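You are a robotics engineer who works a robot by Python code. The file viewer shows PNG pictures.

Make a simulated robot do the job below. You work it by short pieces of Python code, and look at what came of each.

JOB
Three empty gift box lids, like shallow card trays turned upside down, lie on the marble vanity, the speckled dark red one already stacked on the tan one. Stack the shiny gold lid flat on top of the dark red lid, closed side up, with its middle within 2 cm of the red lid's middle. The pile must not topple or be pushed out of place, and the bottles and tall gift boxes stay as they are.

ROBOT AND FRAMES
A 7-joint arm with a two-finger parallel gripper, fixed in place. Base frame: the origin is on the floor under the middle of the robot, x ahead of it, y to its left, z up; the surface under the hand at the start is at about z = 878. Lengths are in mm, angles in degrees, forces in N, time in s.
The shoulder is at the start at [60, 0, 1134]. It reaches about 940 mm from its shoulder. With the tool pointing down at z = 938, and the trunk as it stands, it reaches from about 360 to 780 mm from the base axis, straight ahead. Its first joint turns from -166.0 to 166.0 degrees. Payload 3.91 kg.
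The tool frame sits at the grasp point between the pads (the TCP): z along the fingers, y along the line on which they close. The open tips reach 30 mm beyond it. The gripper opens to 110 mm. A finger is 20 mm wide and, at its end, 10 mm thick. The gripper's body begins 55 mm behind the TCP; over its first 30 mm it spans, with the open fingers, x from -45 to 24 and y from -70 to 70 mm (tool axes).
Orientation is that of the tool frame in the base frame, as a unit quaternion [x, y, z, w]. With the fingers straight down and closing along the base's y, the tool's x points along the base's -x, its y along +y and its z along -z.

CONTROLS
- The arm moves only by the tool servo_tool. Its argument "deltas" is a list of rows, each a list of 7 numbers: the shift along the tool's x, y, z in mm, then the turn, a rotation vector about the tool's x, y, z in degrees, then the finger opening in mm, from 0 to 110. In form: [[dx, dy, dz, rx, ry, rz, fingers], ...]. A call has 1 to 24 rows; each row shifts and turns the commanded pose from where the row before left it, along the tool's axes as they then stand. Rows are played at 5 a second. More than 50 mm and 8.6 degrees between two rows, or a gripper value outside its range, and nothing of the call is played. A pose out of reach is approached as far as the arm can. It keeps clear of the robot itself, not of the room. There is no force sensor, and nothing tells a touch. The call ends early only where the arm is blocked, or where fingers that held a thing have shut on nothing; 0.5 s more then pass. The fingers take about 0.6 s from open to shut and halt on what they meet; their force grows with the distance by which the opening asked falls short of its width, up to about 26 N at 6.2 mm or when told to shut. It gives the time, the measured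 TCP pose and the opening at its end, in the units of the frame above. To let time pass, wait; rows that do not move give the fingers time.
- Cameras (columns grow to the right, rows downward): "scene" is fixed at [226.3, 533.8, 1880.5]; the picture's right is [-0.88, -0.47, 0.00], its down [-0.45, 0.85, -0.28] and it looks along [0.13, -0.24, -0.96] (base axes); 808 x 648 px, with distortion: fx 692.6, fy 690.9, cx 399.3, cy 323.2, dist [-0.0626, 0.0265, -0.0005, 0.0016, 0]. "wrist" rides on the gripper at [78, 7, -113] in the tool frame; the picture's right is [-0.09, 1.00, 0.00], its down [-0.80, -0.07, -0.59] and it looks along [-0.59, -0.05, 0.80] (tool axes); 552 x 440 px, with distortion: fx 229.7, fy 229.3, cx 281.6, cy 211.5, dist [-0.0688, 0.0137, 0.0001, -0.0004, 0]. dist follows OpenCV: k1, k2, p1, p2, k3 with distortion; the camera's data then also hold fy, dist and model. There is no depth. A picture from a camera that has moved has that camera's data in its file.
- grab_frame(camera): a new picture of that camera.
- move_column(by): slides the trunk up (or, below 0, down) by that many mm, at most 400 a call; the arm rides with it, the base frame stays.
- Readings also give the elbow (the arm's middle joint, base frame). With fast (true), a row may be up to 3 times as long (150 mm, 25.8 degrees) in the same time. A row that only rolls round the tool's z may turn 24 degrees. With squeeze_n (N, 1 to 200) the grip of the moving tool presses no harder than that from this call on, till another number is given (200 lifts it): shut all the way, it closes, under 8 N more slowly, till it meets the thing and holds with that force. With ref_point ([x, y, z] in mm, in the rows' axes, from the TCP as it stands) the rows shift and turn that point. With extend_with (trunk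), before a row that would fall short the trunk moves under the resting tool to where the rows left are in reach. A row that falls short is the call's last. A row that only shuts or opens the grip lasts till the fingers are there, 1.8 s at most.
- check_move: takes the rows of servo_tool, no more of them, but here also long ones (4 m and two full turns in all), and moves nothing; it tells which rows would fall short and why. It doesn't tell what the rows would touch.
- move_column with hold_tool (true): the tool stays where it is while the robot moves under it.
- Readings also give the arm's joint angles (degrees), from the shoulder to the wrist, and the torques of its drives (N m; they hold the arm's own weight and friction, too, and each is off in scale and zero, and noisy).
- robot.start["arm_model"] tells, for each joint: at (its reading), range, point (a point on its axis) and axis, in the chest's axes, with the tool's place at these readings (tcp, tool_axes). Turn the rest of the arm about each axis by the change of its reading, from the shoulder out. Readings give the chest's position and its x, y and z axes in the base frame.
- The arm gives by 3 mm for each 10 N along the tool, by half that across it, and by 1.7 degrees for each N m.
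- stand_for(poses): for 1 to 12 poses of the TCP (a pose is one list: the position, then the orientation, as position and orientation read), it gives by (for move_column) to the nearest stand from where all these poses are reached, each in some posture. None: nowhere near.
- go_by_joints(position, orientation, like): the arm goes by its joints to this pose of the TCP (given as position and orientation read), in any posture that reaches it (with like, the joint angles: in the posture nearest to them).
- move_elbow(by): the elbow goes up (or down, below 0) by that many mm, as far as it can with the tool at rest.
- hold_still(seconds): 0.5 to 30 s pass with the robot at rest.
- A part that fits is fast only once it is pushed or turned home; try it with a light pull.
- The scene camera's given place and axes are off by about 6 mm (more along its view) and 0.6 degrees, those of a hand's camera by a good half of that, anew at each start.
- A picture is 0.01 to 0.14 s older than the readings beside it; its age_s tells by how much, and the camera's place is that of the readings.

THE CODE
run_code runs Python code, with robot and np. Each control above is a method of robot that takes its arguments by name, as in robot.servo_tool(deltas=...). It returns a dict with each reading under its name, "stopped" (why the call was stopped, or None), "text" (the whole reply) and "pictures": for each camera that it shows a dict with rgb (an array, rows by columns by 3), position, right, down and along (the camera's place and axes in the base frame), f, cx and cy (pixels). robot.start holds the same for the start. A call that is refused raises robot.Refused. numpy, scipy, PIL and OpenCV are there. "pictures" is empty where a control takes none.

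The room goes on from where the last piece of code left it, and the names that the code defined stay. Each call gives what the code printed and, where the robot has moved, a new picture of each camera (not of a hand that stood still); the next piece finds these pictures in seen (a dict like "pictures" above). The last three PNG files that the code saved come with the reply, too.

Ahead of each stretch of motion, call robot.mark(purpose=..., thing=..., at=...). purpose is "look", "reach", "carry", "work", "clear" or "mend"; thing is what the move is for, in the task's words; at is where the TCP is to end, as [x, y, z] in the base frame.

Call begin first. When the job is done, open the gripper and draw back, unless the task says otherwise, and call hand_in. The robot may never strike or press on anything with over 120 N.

Request:
begin()

```text
The code runs in /workdir/runs/start0.
clock: 0.0
position: [522.6, 167.5, 1209.9]
orientation: [0.0, 1.0, 0.0, 0.0]
finger_gap: 109.7
joint angles: [-4.6, 17.8, 19.5, 90.8, -6.1, 72.5, 25.1]
joint torques: [-0.3, -14.26, 1.16, -6.74, -0.16, -0.09, -0.01]
elbow: [210.4, 24.8, 1484.6]
trunk travel left (down, up): [-579.0, 31.0]
chest position: [0.5, -0.9, 1133.9]
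chest axes: [[1.0, 0.0, -0.0001], [0.0, 1.0, -0.0001], [0.0001, 0.0001, 1.0]]
at 0 s; pictures: scene, wrist
```

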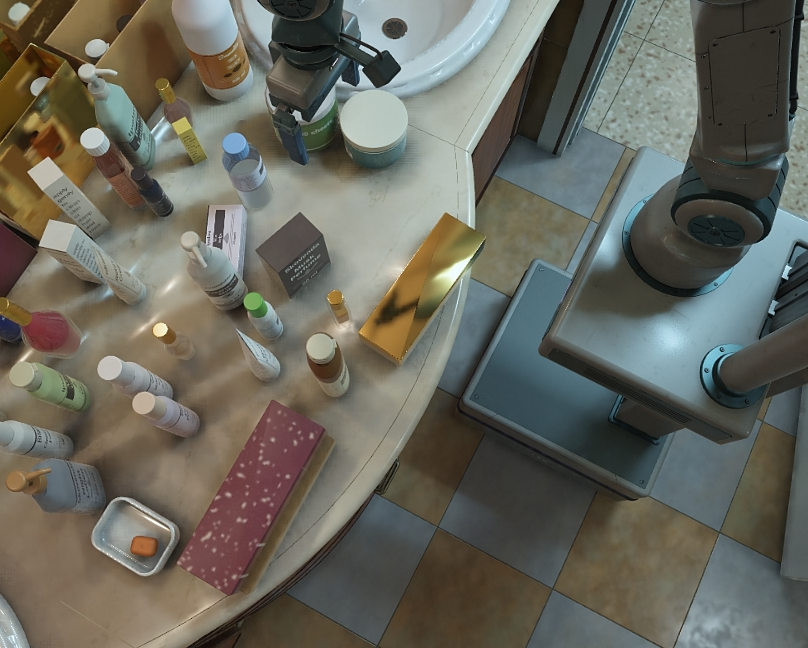

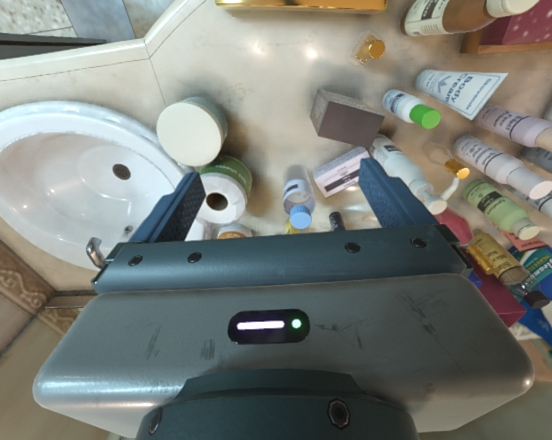

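```python
import cv2
from PIL import Image
S=robot.start
print(S.keys())
for k,v in S['pictures'].items():
    print(k,{a:b for a,b in v.items() if a!='rgb'})
print(S['arm_model'])
sc=S['pictures']['scene']; wr=S['pictures']['wrist']
def crop(p,box,s,name):
    im=Image.fromarray(p['rgb']).crop(box); im=im.resize((im.width*s,im.height*s),Image.BICUBIC); im.save(name)
crop(sc,(330,190,510,390),5,'a.png')
crop(sc,(160,380,360,610),5,'b.png')
crop(wr,(180,0,552,140),3,'c.png')
```

```text
dict_keys(['stopped', 'text', 'clock', 'position', 'orientation', 'finger_gap', 'joint angles', 'joint torques', 'elbow', 'trunk travel left (down, up)', 'chest position', 'chest axes', 'pictures', 'arm_model'])
scene {'position': array([ 226.3,  533.8, 1880.5]), 'right': array([-0.883 , -0.4694,  0.    ]), 'down': array([-0.4511,  0.8485, -0.2768]), 'along': array([ 0.13  , -0.2444, -0.9609]), 'f': 692.6, 'cx': 399.3, 'cy': 323.2, 'fy': 690.9, 'dist': array([-0.0626,  0.0265, -0.0005,  0.0016,  0.    ]), 'model': 'radial', 'age_s': 0.088}
wrist {'position': array([ 445.5,  174.5, 1321.9]), 'right': array([ 8.740e-02,  9.962e-01, -3.000e-04]), 'down': array([ 0.8015, -0.0701,  0.5938]), 'along': array([ 0.5915, -0.0521, -0.8047]), 'f': 229.7, 'cx': 281.6, 'cy': 211.5, 'fy': 229.3, 'dist': array([-0.0688,  0.0137,  0.0001, -0.0004,  0.    ]), 'model': 'radial', 'age_s': 0.086}
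{'at': [-4.55, 17.78, 19.54, 90.81, -6.14, 72.47, 25.09], 'range': [[-164.0, 164.0], [-84.0, 118.0], [-147.0, 147.0], [2.0, 147.0], [-164.0, 164.0], [-115.0, 115.0], [-172.0, 172.0]], 'point': [[60.0, -0.1, -159.9], [59.9, -0.1, 0.1], [94.6, 2.6, 108.6], [208.4, 24.3, 351.0], [317.1, 70.7, 353.1], [522.7, 166.9, 281.5], [522.7, 166.9, 211.5]], 'axis': [[0.0001, 0.0001, -1.0], [-0.0794, 0.9968, 0.0001], [0.3044, 0.0241, 0.9522], [-0.3922, 0.9142, 0.1022], [0.8637, 0.4042, -0.3012], [-0.4238, 0.9057, 0.0002], [0.0, 0.0002, -1.0]], 'slides': [False, False, False, False, False, False, False], 'tcp': [522.7, 167.0, 76.5], 'tool_axes': [[-1.0, 0.0002, 0.0], [0.0002, 1.0, 0.0002], [0.0, 0.0002, -1.0]]}
at 0 s; pictures: a.png, b.png, c.png
```

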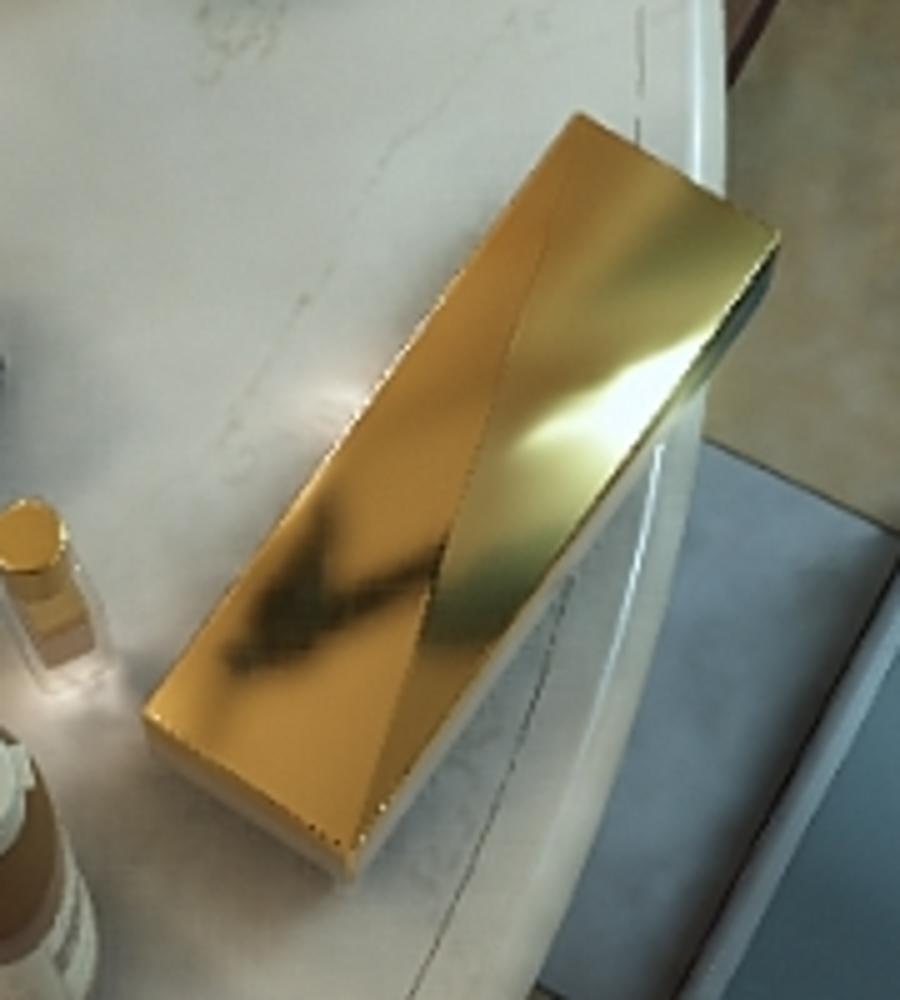

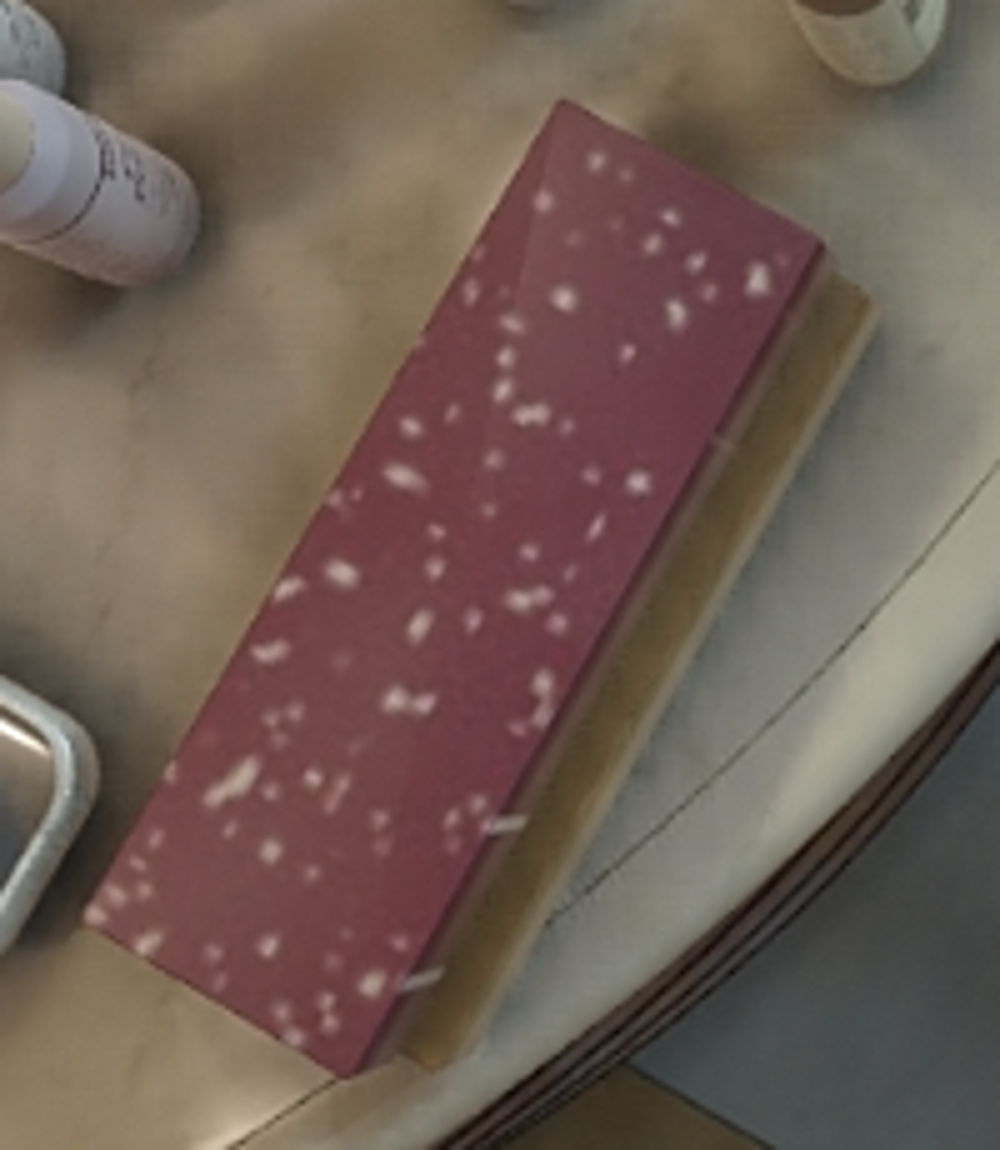

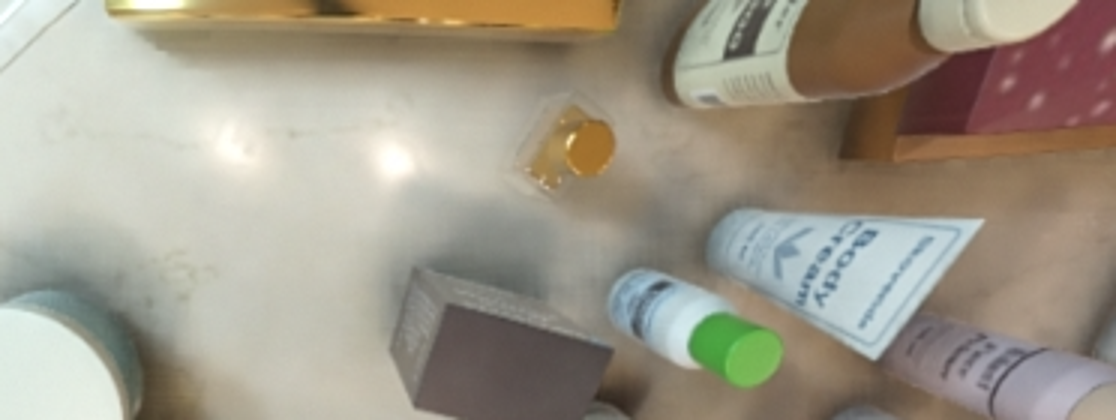

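```python
def K(p): return np.array([[p['f'],0,p['cx']],[0,p['fy'],p['cy']],[0,0,1]])
def Rm(p): return np.array([p['right'],p['down'],p['along']]).T
def ray(p,uv):
    n=cv2.undistortPointsIter(np.array([[uv]],float),K(p),np.array(p['dist'],float),None,None,(3,100,1e-9))[0,0]
    d=Rm(p)@np.array([n[0],n[1],1]); return d/np.linalg.norm(d)
def onz(p,uv,z):
    d=ray(p,uv); o=np.array(p['position']); return o+d*(z-o[2])/d[2]
def proj(p,X):
    X=np.atleast_2d(np.array(X,float)); c=(X-p['position'])@Rm(p)
    return cv2.projectPoints(c,np.zeros(3),np.zeros(3),K(p),np.array(p['dist'],float))[0][:,0]
def tri(obs):
    A=np.zeros((3,3));b=np.zeros(3)
    for p,uv in obs:
        d=ray(p,uv);M=np.eye(3)-np.outer(d,d);A+=M;b+=M@p['position']
    X=np.linalg.solve(A,b)
    return X,[np.round(proj(p,X)[0]-uv,1) for p,uv in obs]
np.set_printoptions(precision=1,suppress=True)
def uc(box,s,pt): return (box[0]+(pt[0]+.5)/s-.5, box[1]+(pt[1]+.5)/s-.5)
G=[uc((330,190),5,q) for q in [(580,112),(779,232),(354,852),(143,714)]]
Rr=[uc((160,380),5,q) for q in [(562,98),(822,243),(348,1078),(82,915)]]
for z in (895,905,915,930):
    P=np.array([onz(sc,g,z) for g in G]); print(z,P,P.mean(0),[np.linalg.norm(P[i]-P[(i+1)%4]).round(1) for i in range(4)])
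for z in (915,930,945):
    P=np.array([onz(sc,g,z) for g in Rr]); print(z,P,P.mean(0),[np.linalg.norm(P[i]-P[(i+1)%4]).round(1) for i in range(4)])
W=lambda q: uc((180,0),3,q)
print('gold0',tri([(sc,G[0]),(wr,W((108,10)))]))
print('gold3',tri([(sc,G[3]),(wr,W((617,30)))]))
print('red0',tri([(sc,Rr[0]),(wr,W((967,133)))]))
print('cap',tri([(sc,uc((330,190),5,(28,537))),(wr,W((590,148)))]))
print('green',tri([(sc,(253,300)),(wr,W((754,358)))]))
```

```text
895 [[380.8  90.1 895. ]
 [308.4  97.4 895. ]
 [331.9 331.8 895. ]
 [406.5 324.1 895. ]] [356.9 210.9 895. ] [np.float64(72.8), np.float64(235.6), np.float64(75.0), np.float64(235.5)]
905 [[379.2  94.6 905. ]
 [307.6 101.8 905. ]
 [330.9 333.9 905. ]
 [404.7 326.3 905. ]] [355.6 214.1 905. ] [np.float64(72.0), np.float64(233.3), np.float64(74.3), np.float64(233.1)]
915 [[377.6  99.1 915. ]
 [306.7 106.2 915. ]
 [329.8 335.9 915. ]
 [402.9 328.4 915. ]] [354.3 217.4 915. ] [np.float64(71.3), np.float64(230.9), np.float64(73.5), np.float64(230.7)]
930 [[375.3 105.8 930. ]
 [305.5 112.9 930. ]
 [328.2 339.  930. ]
 [400.1 331.6 930. ]] [352.3 222.3 930. ] [np.float64(70.2), np.float64(227.3), np.float64(72.4), np.float64(227.1)]
915 [[463.1 471.4 915. ]
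 [378.  472.3 915. ]
 [379.6 724.4 915. ]
 [464.  723.3 915. ]] [421.1 597.8 915. ] [np.float64(85.1), np.float64(252.1), np.float64(84.4), np.float64(252.0)]
930 [[459.4 472.4 930. ]
 [375.6 473.3 930. ]
 [377.2 721.4 930. ]
 [460.3 720.4 930. ]] [418.1 596.9 930. ] [np.float64(83.8), np.float64(248.1), np.float64(83.1), np.float64(248.0)]
945 [[455.7 473.3 945. ]
 [373.2 474.2 945. ]
 [374.8 718.4 945. ]
 [456.6 717.5 945. ]] [415.1 595.9 945. ] [np.float64(82.5), np.float64(244.2), np.float64(81.8), np.float64(244.1)]
gold0 (array([381.1,  85.1, 887.1]), [array([ 0.9, -0.5]), array([1. , 0.8])])
gold3 (array([407.4, 326.1, 900.5]), [array([-1.4, -0.1]), array([-0.5, -1.5])])
red0 (array([456.4, 474.4, 953.2]), [array([-2. , -0.6]), array([ 0. , -2.2])])
cap (array([454.2, 304.5, 943. ]), [array([-1.5, -0.3]), array([-0.4, -1.6])])
green (array([538. , 373.2, 999.1]), [array([-2.5, -1.3]), array([ 0. , -2.7])])
at 0 s; pictures: none, as the robot has not moved
```

```python
from scipy.spatial.transform import Rotation as Ro, Slerp
print('brown cap',tri([(sc,(321,348)),(wr,(516,-3))]))
print('brown base',onz(sc,(336,384),878))
print('tube',tri([(sc,(236,328)),(wr,W((985,221)))]),tri([(sc,(236,328)),(wr,W((876,360)))]))
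print('box',tri([(sc,(322,233)),(wr,W((447,304)))]))
def ori(ang):  # tool x along base heading ang, fingers down
    a=np.radians(ang); x=np.array([np.cos(a),np.sin(a),0]); z=np.array([0,0,-1.]); return Ro.from_matrix(np.array([x,np.cross(z,x),z]).T)
state={'p':np.array(S['position'],float),'R':Ro.from_quat(S['orientation'])}
def rows_from(poses,fing,p=None,R=None):
    p=state['p'] if p is None else p; R=state['R'] if R is None else R
    rows=[]
    for i,(q,Q) in enumerate(poses):
        d=R.inv().apply(np.array(q)-p); r=(R.inv()*Q).as_rotvec(degrees=True)
        f=fing[i] if hasattr(fing,'__len__') else fing
        rows.append([float(v) for v in (*d,*r,f)]); p=np.array(q,float);R=Q
    return rows
def line(q,Q,n,p=None,R=None):
    p=state['p'] if p is None else p; R=state['R'] if R is None else R
    sl=Slerp([0,1],Ro.concatenate([R,Q])); w=np.minimum(1,np.minimum(np.arange(1,n+1),np.arange(n,0,-1))/3); s=np.clip(np.cumsum(w)/w.sum(),0,1)
    return [(p+(np.array(q)-p)*t,sl(t)) for t in s]
def upd(r):
    state['p']=np.array(r['position'],float); state['R']=Ro.from_quat(r['orientation']); print(r['text'])
way=[([354,205,1120],ori(264)),([355,215,915],ori(264)),([355,215,1110],ori(264)),([415,596,1110],ori(269.7)),([415,596,980],ori(269.7))]
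print(robot.check_move(deltas=rows_from(way,105))['text'])
```

```text
brown cap (array([ 415.2,  396.4, 1042.9]), [array([-3.7, -0.8]), array([ 0.2, -6. ])])
brown base [400.4 404.9 878. ]
tube (array([ 498.4,  421.6, 1051.5]), [array([12.7,  4.4]), array([-0. , 16.1])]) (array([ 534.7,  419.4, 1015. ]), [array([-4.2, -2.3]), array([ 0.4, -4.8])])
box (array([512.8, 235.3, 968.2]), [array([-1.7, -0.6]), array([-0.4, -1.8])])
every row is in reach
at 0 s; pictures: scene, wrist
```

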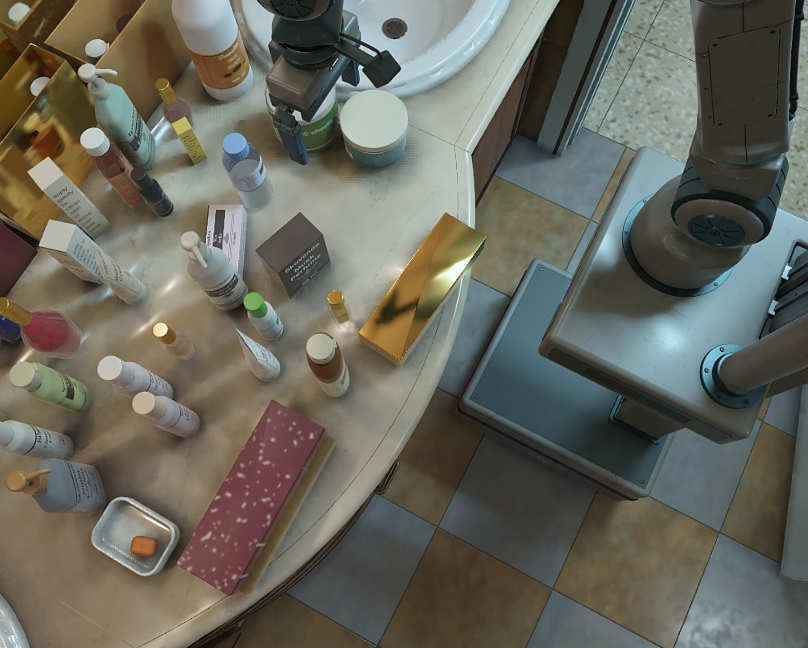

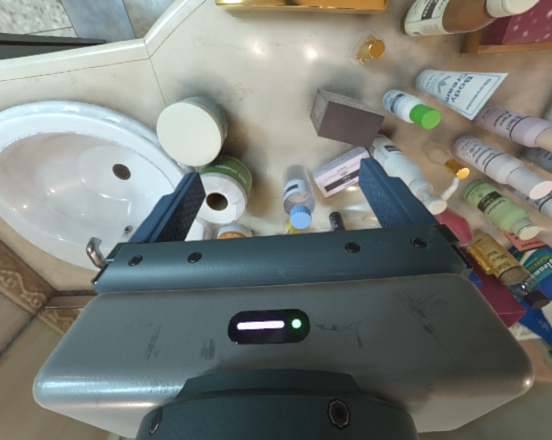

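```python
robot.mark(purpose='reach',thing='shiny gold lid',at=[355,208,1110])
rows=rows_from(line([355,208,1110],ori(264),13),110)
r=robot.servo_tool(deltas=rows); upd(r)
```

```text
clock: 3.0
position: [356.0, 207.7, 1108.7]
orientation: [-0.67, 0.742, 0.0, 0.0]
finger_gap: 109.7
joint angles: [-2.8, 5.5, 33.9, 125.2, -4.0, 50.3, -45.1]
joint torques: [-0.26, -8.55, 0.81, -5.68, -0.06, -0.01, -0.01]
elbow: [129.1, 22.7, 1510.5]
joints allow a turn about the tool's z of: [220.0, -130.0]
trunk travel left (down, up): [-579.0, 31.0]
chest position: [0.6, -0.9, 1133.9]
chest axes: [[1.0, 0.0, -0.0002], [0.0, 1.0, -0.0001], [0.0002, 0.0001, 1.0]]
at 3 s; pictures: scene, wrist
```

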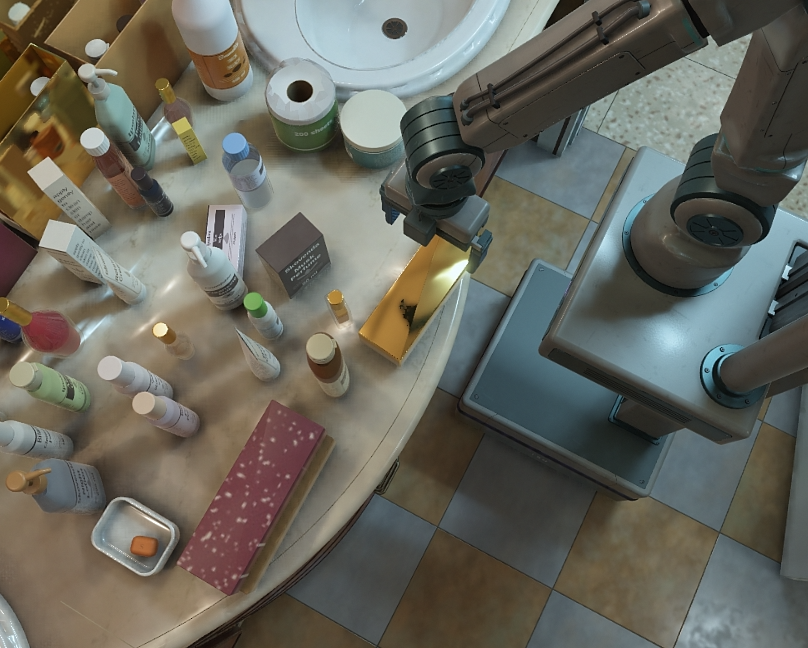

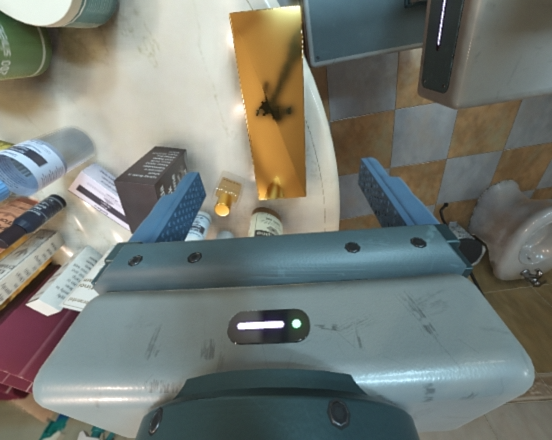

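```python
w1=seen['wrist']; s1=seen['scene']
print({a:b for a,b in w1.items() if a!='rgb'})
crop(w1,(200,0,340,240),5,'a.png')
crop(wr,(200,0,400,70),6,'b.png')
crop(s1,(350,170,510,380),5,'c.png')
```

```text
{'position': array([ 342.1,  130.5, 1222.8]), 'right': array([-1. ,  0.2, -0. ]), 'down': array([0.2, 0.8, 0.6]), 'along': array([ 0.1,  0.6, -0.8]), 'f': 229.7, 'cx': 281.6, 'cy': 211.5, 'fy': 229.3, 'dist': array([-0.1,  0. ,  0. , -0. ,  0. ]), 'model': 'radial', 'age_s': 0.096}
at 3 s; pictures: a.png, b.png, c.png
```

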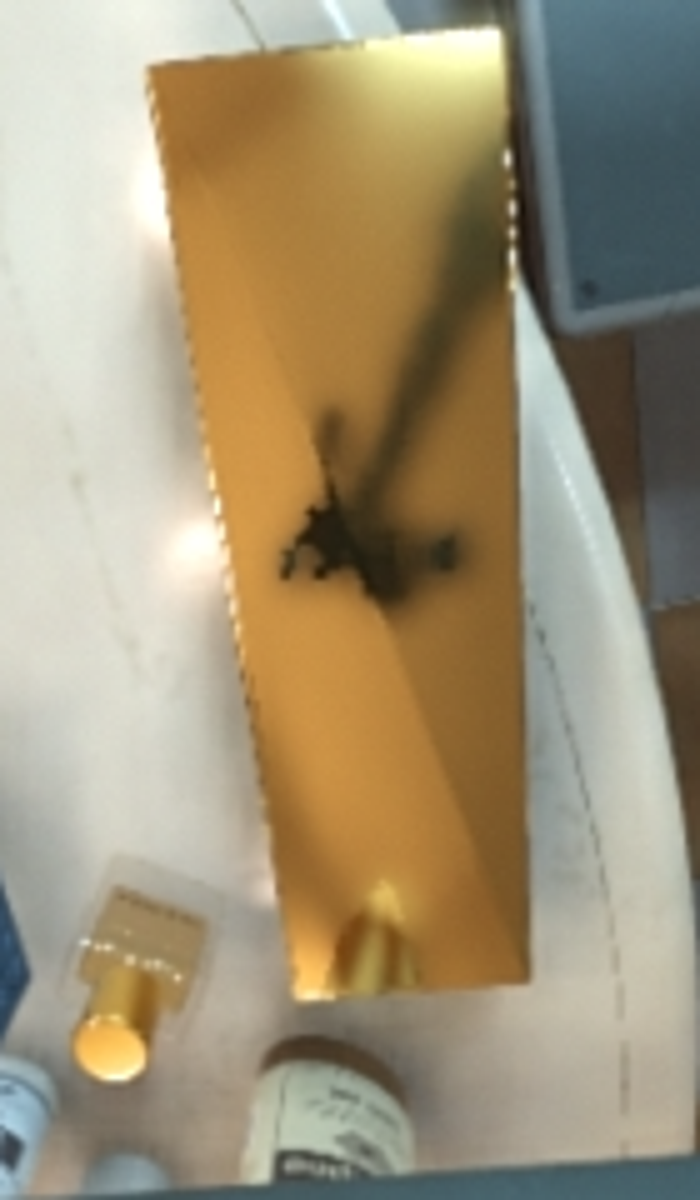

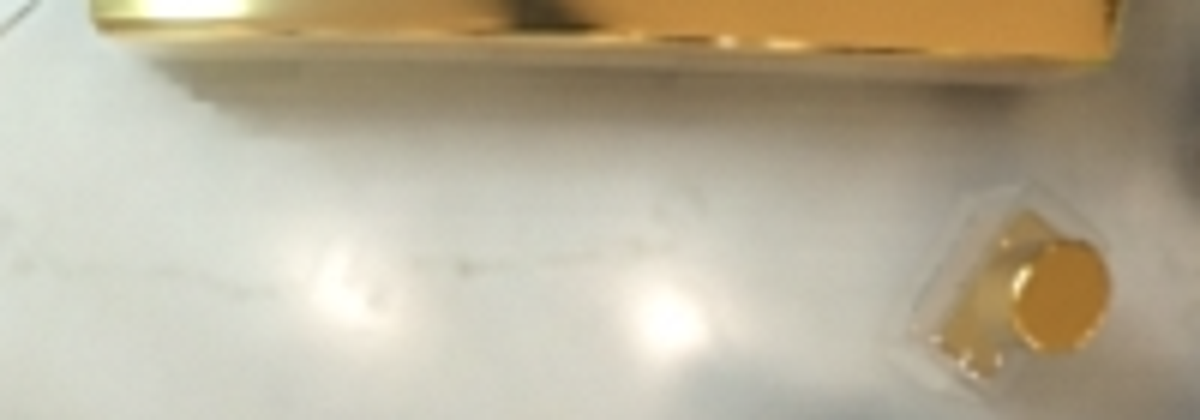

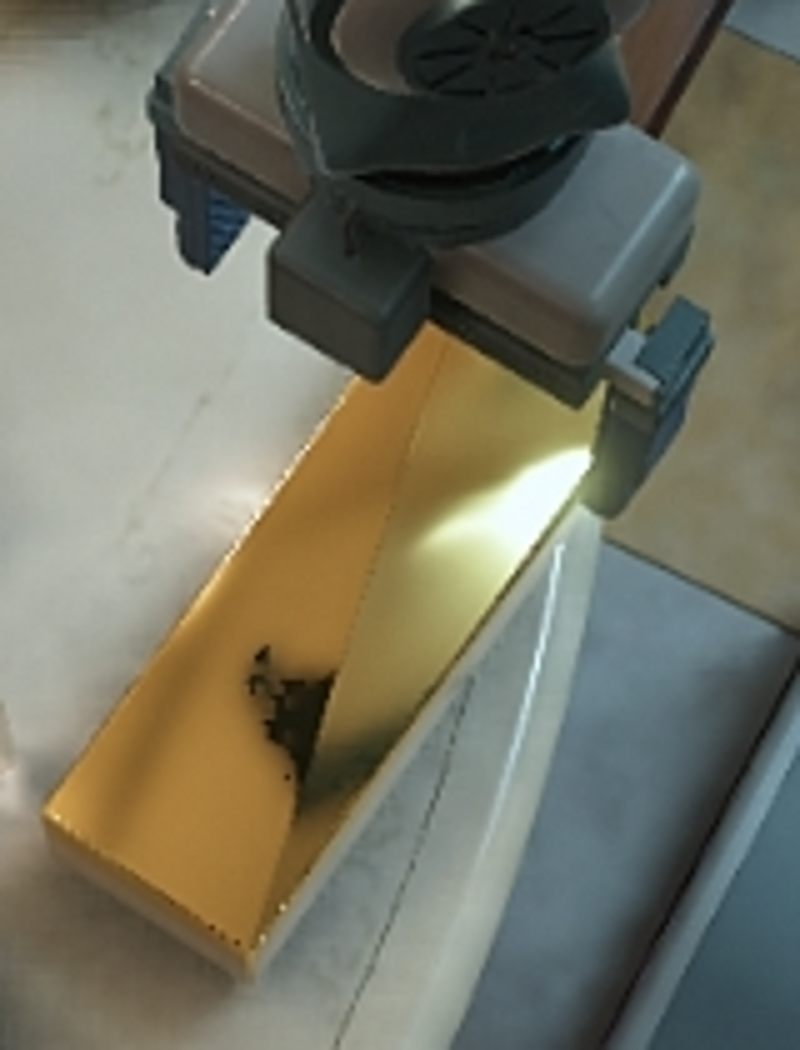

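```python
from scipy.optimize import least_squares
W1=lambda q: uc((200,0),5,q); W0=lambda q: uc((200,0),6,q)
G1=[W1(q) for q in [(146,66),(503,27),(530,982),(293,1001)]]
cams={'s':sc,'w0':wr,'w1':w1}
pts={
'g0':{'s':G[0],'w1':G1[0],'w0':W0((92,22))},
'g1':{'s':G[1],'w1':G1[1]},
'g2':{'s':G[2],'w1':G1[2]},
'g3':{'s':G[3],'w1':G1[3],'w0':W0((1115,62))},
'cap':{'s':uc((330,190),5,(28,537)),'w0':W0((1062,296)),'w1':W1((111,1050))},
'green':{'s':(253,300),'w0':W((754,358))},
'r0':{'s':Rr[0],'w0':W((967,133))},
'box':{'s':(322,233),'w0':W((447,304))},
}
def adj(p,e):
    q=dict(p); R=Rm(p); q['position']=np.array(p['position'])+R@e[:3]; R2=R@Ro.from_rotvec(e[3:],degrees=True).as_matrix()
    q['right'],q['down'],q['along']=R2.T; return q
def BA(extra=None):
    names=list(pts); X0=np.array([tri([(cams[c],uv) for c,uv in pts[n].items()])[0] for n in names])
    def f(x):
        es,ew=x[:6],x[6:12]; X=dict(zip(names,x[12:].reshape(-1,3)))
        C={c:adj(p,es if c[0]=='s' else ew) for c,p in cams.items()}
        res=[es/np.array([4,4,8,.4,.4,.4]),ew/np.array([2.2,2.2,4,.25,.25,.25])]
        for n in names:
            for c,uv in pts[n].items(): res.append((proj(C[c],X[n])[0]-uv)/0.6)
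        zs=np.array([X['g%d'%i][2] for i in range(4)]); res.append((zs-zs.mean())/.5)
        if extra: res.append(extra(X,C))
        return np.concatenate(res)
    o=least_squares(f,np.r_[np.zeros(12),X0.ravel()])
    sd=np.sqrt(np.diag(np.linalg.inv(o.jac.T@o.jac)))
    print('cost',o.cost,'es',o.x[:6],'ew',o.x[6:12])
    for i,n in enumerate(names): print(n,X0[i],o.x[12+3*i:15+3*i],sd[12+3*i:15+3*i])
    return o.x[:6],o.x[6:12],dict(zip(names,o.x[12:].reshape(-1,3)))
es,ew,X=BA()
P=np.array([X['g%d'%i] for i in range(4)]); print(P.mean(0),[np.linalg.norm(P[i]-P[(i+1)%4]).round(1) for i in range(4)])
d=P[2]+P[3]-P[0]-P[1]; print(np.degrees(np.arctan2(d[1],d[0])))
for h in (20,25,30,35):
    print(h,(proj(adj(wr,ew),[P[0]-[0,0,h],P[3]-[0,0,h]])-[200,0]+.5)*6,(proj(adj(sc,es),P[1:]-[0,0,h])-[330,190]+.5)*5)
```

```text
cost 4.37187477812282 es [-1.  -2.6  2.4  0.5 -0.2  0.1] ew [1.3 0.7 2.  0.  0.2 0. ]
g0 [385.1  87.9 899.9] [387.5  92.1 921.4] [0.6 0.6 5. ]
g1 [311.4  92.  880.6] [315.5  99.7 921.5] [1.2 0.8 5. ]
g2 [336.1 335.  907.4] [339.5 328.4 921.4] [1.3 2.3 5. ]
g3 [410.9 325.7 909.7] [412.9 321.1 921.5] [1.  2.2 5. ]
cap [456.  303.9 954.8] [457.1 300.2 964.4] [1.1 2.  4.7]
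green [538.  373.2 999.1] [ 539.2  367.1 1013.1] [1.8 2.5 4.7]
r0 [456.4 474.4 953.2] [460.2 466.2 966.9] [1.6 3.4 4.9]
box [512.8 235.3 968.2] [512.4 233.7 992.6] [1.4 1.5 5.3]
[363.8 210.3 921.4] [np.float64(72.4), np.float64(230.0), np.float64(73.8), np.float64(230.4)]
83.84351126584903
20 [[ 112.    35.6]
 [1082.9   72.6]] [[774.3 259.8]
 [354.3 868. ]
 [144.6 732.6]]
25 [[ 116.7   38.8]
 [1075.5   75.2]] [[772.5 266.3]
 [354.3 871.9]
 [145.6 737.2]]
30 [[ 121.4   41.9]
 [1068.3   77.8]] [[770.6 272.7]
 [354.4 875.9]
 [146.7 741.7]]
35 [[ 125.9   44.9]
 [1061.3   80.3]] [[768.8 279.1]
 [354.4 879.7]
 [147.7 746.1]]
at 3 s; pictures: none, as the robot has not moved
```

```python
robot.mark(purpose='reach',thing='shiny gold lid',at=[363.5,210.5,917])
ps=line([363.5,210.5,917],ori(263.8),9)
r=robot.servo_tool(deltas=rows_from(ps,110)); upd(r)
```

```text
clock: 5.2
position: [363.9, 210.2, 916.7]
orientation: [-0.667, 0.745, 0.0, -0.001]
finger_gap: 109.7
joint angles: [-18.6, 31.6, 18.5, 131.4, -28.0, 20.6, -22.7]
joint torques: [-0.31, -14.58, 1.42, -2.09, -0.22, -0.15, 0.03]
elbow: [274.7, 87.9, 1438.7]
joints allow a turn about the tool's z of: [280.0, -190.0]
trunk travel left (down, up): [-579.0, 31.0]
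chest position: [0.4, -0.9, 1133.9]
chest axes: [[1.0, 0.0, 0.0], [0.0, 1.0, -0.0001], [0.0, 0.0001, 1.0]]
at 5 s; pictures: scene, wrist
```

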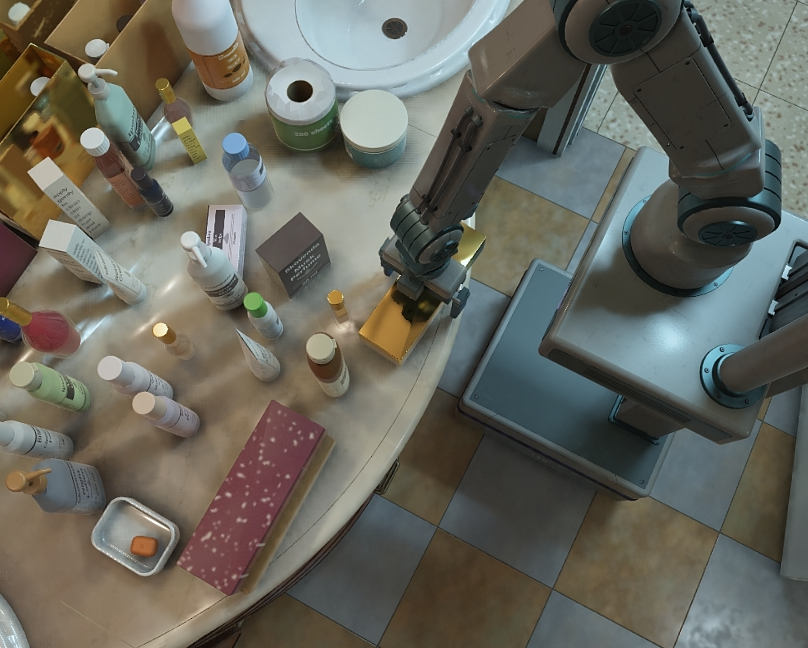

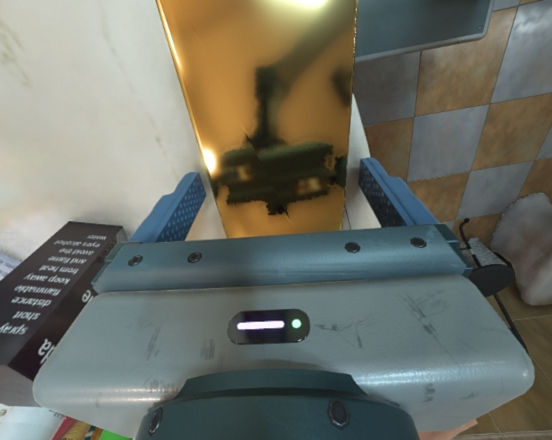

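```python
w2=seen['wrist']; s2=seen['scene']
c2=adj(w2,ew); c1=adj(w1,ew)
for z in (905,910,915,920,925):
    L=[state['R'].inv().apply(onz(c2,u,z)-state['p']) for u in [(156,0),(225,236),(357,0),(341,229)]]
    P=np.array([onz(c1,g,z) for g in G1])
    print(z,np.array(L).tolist().__len__(),[l.round(1)[:2] for l in L],L[2][1]-L[0][1],L[3][1]-L[1][1],P.mean(0),[float(np.linalg.norm(P[i]-P[(i+1)%4]).round(1)) for i in range(4)])
crop(w2,(130,0,450,260),3,'a.png')
```

```text
905 4 [array([ 99., -42.]), array([-33.3, -43.1]), array([91.1, 41. ]), array([-34.3,  41.2])] 83.05694616384507 84.2899777450736 [365.3 214.6 905. ] [76.9, 242.5, 78.3, 243.4]
910 4 [array([ 98.1, -40. ]), array([-28.8, -41. ]), array([90.5, 39.7]), array([-29.8,  39.9])] 79.71173495384826 80.89510481190592 [364.9 213.3 910. ] [75.7, 238.6, 77.0, 239.5]
915 4 [array([ 97.2, -38. ]), array([-24.4, -38.9]), array([90. , 38.4]), array([-25.3,  38.6])] 76.36652374385145 77.50023187873825 [364.5 212.  915. ] [74.5, 234.8, 75.8, 235.7]
920 4 [array([ 96.3, -36. ]), array([-20. , -36.9]), array([89.4, 37.1]), array([-20.8,  37.2])] 73.02131253385463 74.10535894557046 [364.1 210.7 920. ] [73.3, 231.0, 74.6, 231.9]
925 4 [array([ 95.4, -33.9]), array([-15.5, -34.8]), array([88.8, 35.7]), array([-16.4,  35.9])] 69.67610132385775 70.71048601240278 [363.7 209.4 925. ] [72.1, 227.2, 73.3, 228.0]
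at 5 s; pictures: a.png
```

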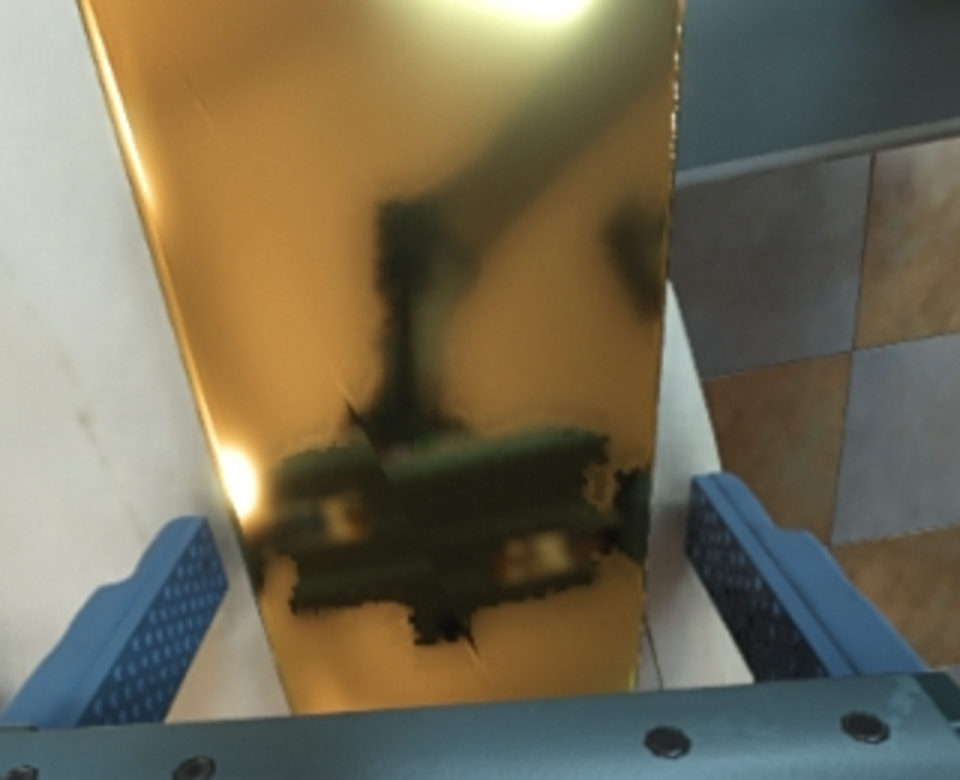

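```python
r=robot.servo_tool(deltas=[[0,0,0,0,0,0,0]],squeeze_n=10); upd(r)
```

```text
clock: 7.8
position: [363.4, 211.8, 918.2]
orientation: [-0.667, 0.745, 0.0, -0.001]
finger_gap: 74.7
joint angles: [-18.7, 31.7, 18.4, 131.3, -28.0, 20.8, -22.6]
joint torques: [-0.17, -14.29, 1.79, -2.06, -0.15, -0.13, -0.01]
elbow: [274.7, 87.9, 1438.7]
joints allow a turn about the tool's z of: [280.0, -190.0]
trunk travel left (down, up): [-579.0, 31.0]
chest position: [0.4, -0.8, 1133.9]
chest axes: [[1.0, 0.0, 0.0], [0.0, 1.0, -0.0002], [0.0, 0.0002, 1.0]]
at 8 s; pictures: scene, wrist
```

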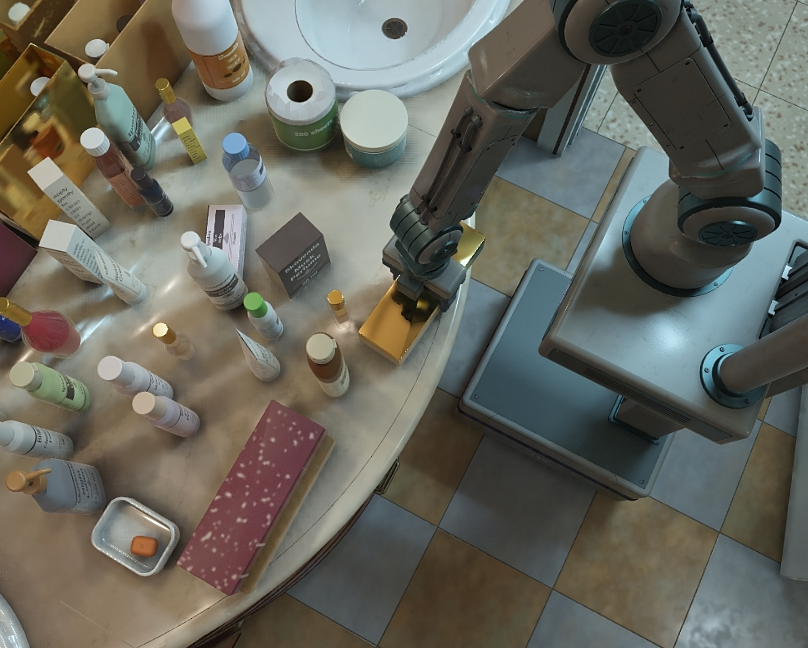

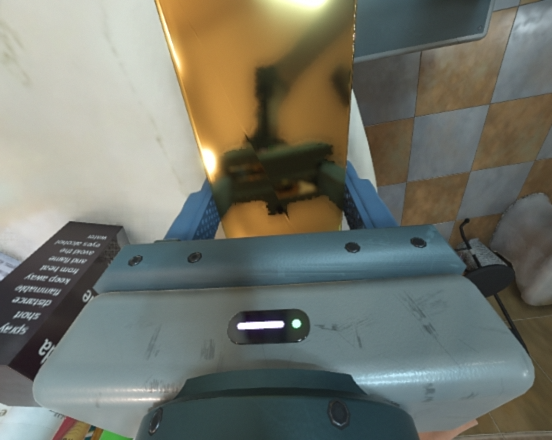

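```python
w3=seen['wrist']; s3=seen['scene']
grasp=np.array([363.6,210.8,917.3])
ex=lambda X,C: np.array([(X['g0'][2]-917.5)/1.5])
es,ew,X=BA(ex)
cs=adj(sc,es)
for z in (955,963,970):
    P=np.array([onz(cs,g,z) for g in Rr]); d=P[2]+P[3]-P[0]-P[1]; print(z,P,P.mean(0),np.degrees(np.arctan2(d[1],d[0])))
print('brown',tri([(cs,(321,348)),(adj(wr,ew),(514,0))]),onz(cs,(349,380),885),onz(adj(w1,ew),(283,229),930))
from scipy.interpolate import PchipInterpolator
def curve(wps,angs,n):
    wps=np.array(wps,float); s=np.r_[0,np.cumsum(np.linalg.norm(np.diff(wps,axis=0),axis=1))]; s/=s[-1]
    f=PchipInterpolator(s,np.c_[wps,angs]); w=np.minimum(1,np.minimum(np.arange(1,n+1),np.arange(n,0,-1))/3); t=np.clip(np.cumsum(w)/w.sum(),0,1)
    return [(v[:3],ori(v[3])) for v in f(t)]
ps=curve([state['p'],[362,212,960],[338,232,1050],[326,320,1085],[330,490,1080]],[263.8,263.8,267,269.5,269.6],15)
for p,_ in ps: print(p)
print(robot.check_move(deltas=rows_from(ps,0))['text'])
```

```text
cost 4.6477079757782365 es [-1.1 -2.   0.5  0.5 -0.2  0.1] ew [1.6 0.1 3.6 0.  0.2 0. ]
g0 [385.1  87.9 899.9] [387.4  92.2 917.8] [0.6 0.6 1.4]
g1 [311.4  92.  880.6] [314.9  99.7 917.9] [0.9 0.8 1.6]
g2 [336.1 335.  907.4] [339.1 329.7 917.9] [1.3 1.6 1.6]
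g3 [410.9 325.7 909.7] [412.9 322.3 918. ] [1.1 1.5 1.6]
cap [456.  303.9 954.8] [457.4 301.3 961.3] [1.  1.4 2.1]
green [538.  373.2 999.1] [ 539.9  368.4 1010.1] [1.5 1.8 2.4]
r0 [456.4 474.4 953.2] [460.5 468.1 963.7] [1.5 2.3 2.4]
box [512.8 235.3 968.2] [512.9 234.4 989.5] [1.3 1.1 3.1]
955 [[462.9 467.5 955. ]
 [381.1 468.5 955. ]
 [382.7 710.3 955. ]
 [463.8 709.4 955. ]] [422.6 588.9 955. ] 89.71028419587631
963 [[460.9 468.1 963. ]
 [379.7 469.1 963. ]
 [381.3 708.8 963. ]
 [461.8 707.8 963. ]] [420.9 588.4 963. ] 89.71028419587631
970 [[459.1 468.5 970. ]
 [378.6 469.5 970. ]
 [380.2 707.4 970. ]
 [460.  706.5 970. ]] [419.5 588.  970. ] 89.7102841958763
brown (array([ 421.1,  391. , 1050. ]), [array([-2.6, -0.6]), array([ 0.1, -4.3])]) [395.2 384.8 885. ] [384.5 379.4 930. ]
[363.3 211.8 928.7]
[362.6 211.9 949.3]
[359.1 213.3 980.8]
[ 350.2  218.8 1013.9]
[ 340.8  227.6 1041.7]
[ 334.9  241.5 1059.4]
[ 329.8  269.8 1074.2]
[ 326.5  303.9 1083.6]
[ 326.   334.6 1085. ]
[ 326.1  364.7 1084.9]
[ 326.4  395.2 1084.5]
[ 327.   426.2 1083.7]
[ 328.2  457.8 1082.3]
[ 329.3  479.2 1080.9]
[ 330.  490. 1080.]
every row is in reach
at 8 s; pictures: scene, wrist
```

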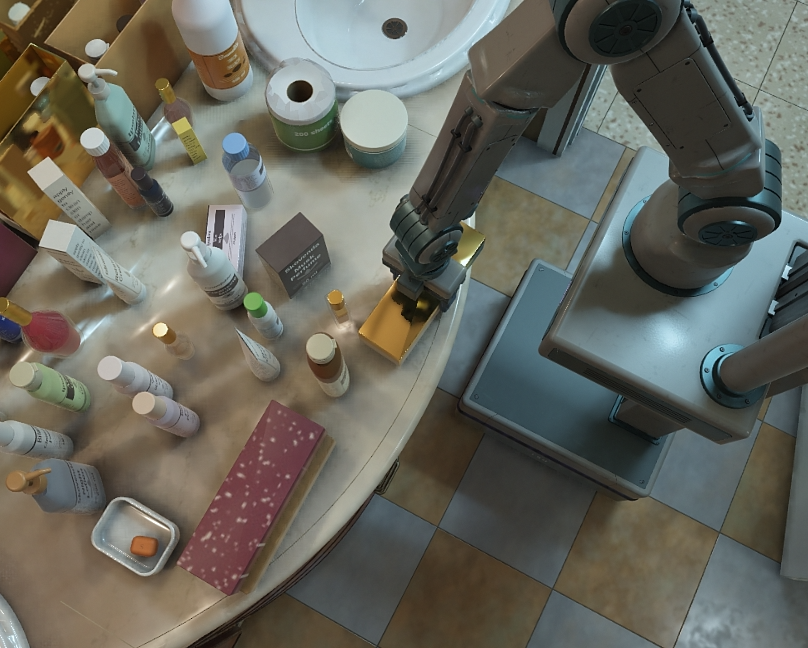

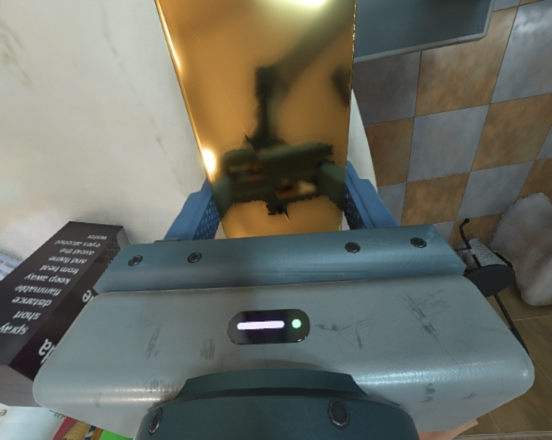

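```python
ps=curve([state['p'],[362,212,960],[338,232,1055],[327,320,1092],[334,520,1088]],[263.8,263.8,267,269.5,269.6],16)
robot.mark(purpose='carry',thing='shiny gold lid',at=[334,520,1088])
r=robot.servo_tool(deltas=rows_from(ps,0)); upd(r)
```

```text
clock: 11.5
position: [331.7, 520.0, 1088.0]
orientation: [-0.702, 0.712, 0.0, 0.0]
finger_gap: 74.7
joint angles: [-41.7, 40.3, 33.1, 80.6, -22.8, 65.8, -11.3]
joint torques: [0.3, -19.89, 3.5, -5.84, -0.2, -0.16, 0.03]
elbow: [248.7, 194.2, 1403.5]
joints allow a turn about the tool's z of: [230.0, -180.0]
trunk travel left (down, up): [-579.0, 31.0]
chest position: [0.4, -0.6, 1133.9]
chest axes: [[1.0, 0.0, 0.0], [0.0, 1.0, -0.0004], [0.0, 0.0004, 1.0]]
at 11 s; pictures: scene, wrist
```

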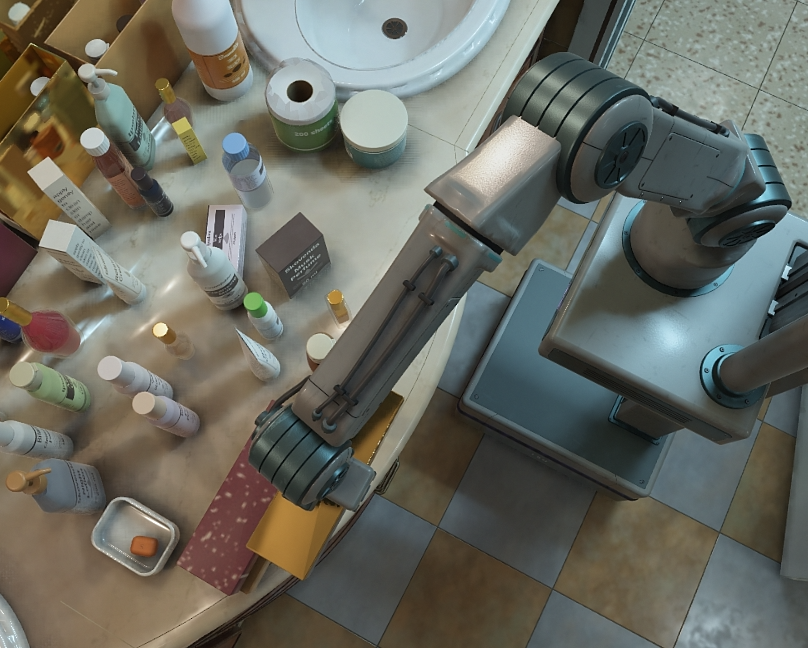

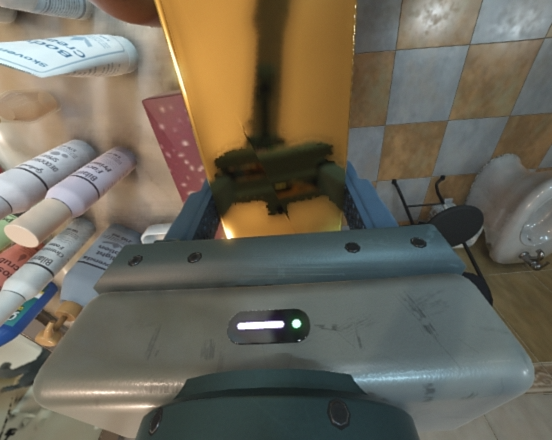

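```python
w4=seen['wrist']; s4=seen['scene']
crop(w4,(120,80,220,220),8,'a.png')
crop(wr,(450,0,552,70),10,'b.png')
crop(s4,(230,370,420,600),5,'c.png')
c4=adj(w4,ew); c0=adj(wr,ew)
sp=[(562,98),(596,160),(543,202),(626,175),(574,238),(564,298),(470,293),(512,322),(505,357),(502,388),(410,427),(402,477),(670,217),(653,243)]
for q in sp:
    Y=onz(cs,uc((160,380),5,q),963); print(q,Y,(proj(c4,Y)[0]-[120,80]+.5)*8,(proj(c0,Y)[0]-[450,0]+.5)*10)
```

```text
(562, 98) [460.9 468.1 963. ] [162.7 154.1] [519.8 450.4]
(596, 160) [444.2 478.2 963. ] [325.8 223.5] [658.5 286.6]
(543, 202) [451.  494.7 963. ] [325.3 366.1] [759.4 342.7]
(626, 175) [435.1 477.9 963. ] [396.3 210.7] [693.5 194.1]
(574, 238) [438.8 499.  963. ] [429.1 388.5] [848.2 217. ]
(564, 298) [433. 514. 963.] [511.8 497.1] [1001.7  142.8]
(470, 293) [455.7 524.7 963. ] [378.7 593. ] [973.6 368.3]
(512, 322) [441.9 526.  963. ] [478.6 590.6] [1054.4  227.5]
(505, 357) [438.8 534.8 963. ] [522.2 648.2] [1146.1  186. ]
(502, 388) [435.3 542.2 963. ] [563.6 694.2] [1231.3  139.7]
(410, 427) [451.5 562.4 963. ] [503.3 831.3] [1305.5  292.8]
(402, 477) [446.6 574.5 963. ] [562.1 898.2] [1444.2  226.4]
(670, 217) [419.  482.1 963. ] [534.7 229.3] [801.4  16.5]
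(653, 243) [419.5 490.2 963. ] [552.1 298.4] [869.   14.6]
at 11 s; pictures: a.png, b.png, c.png
```

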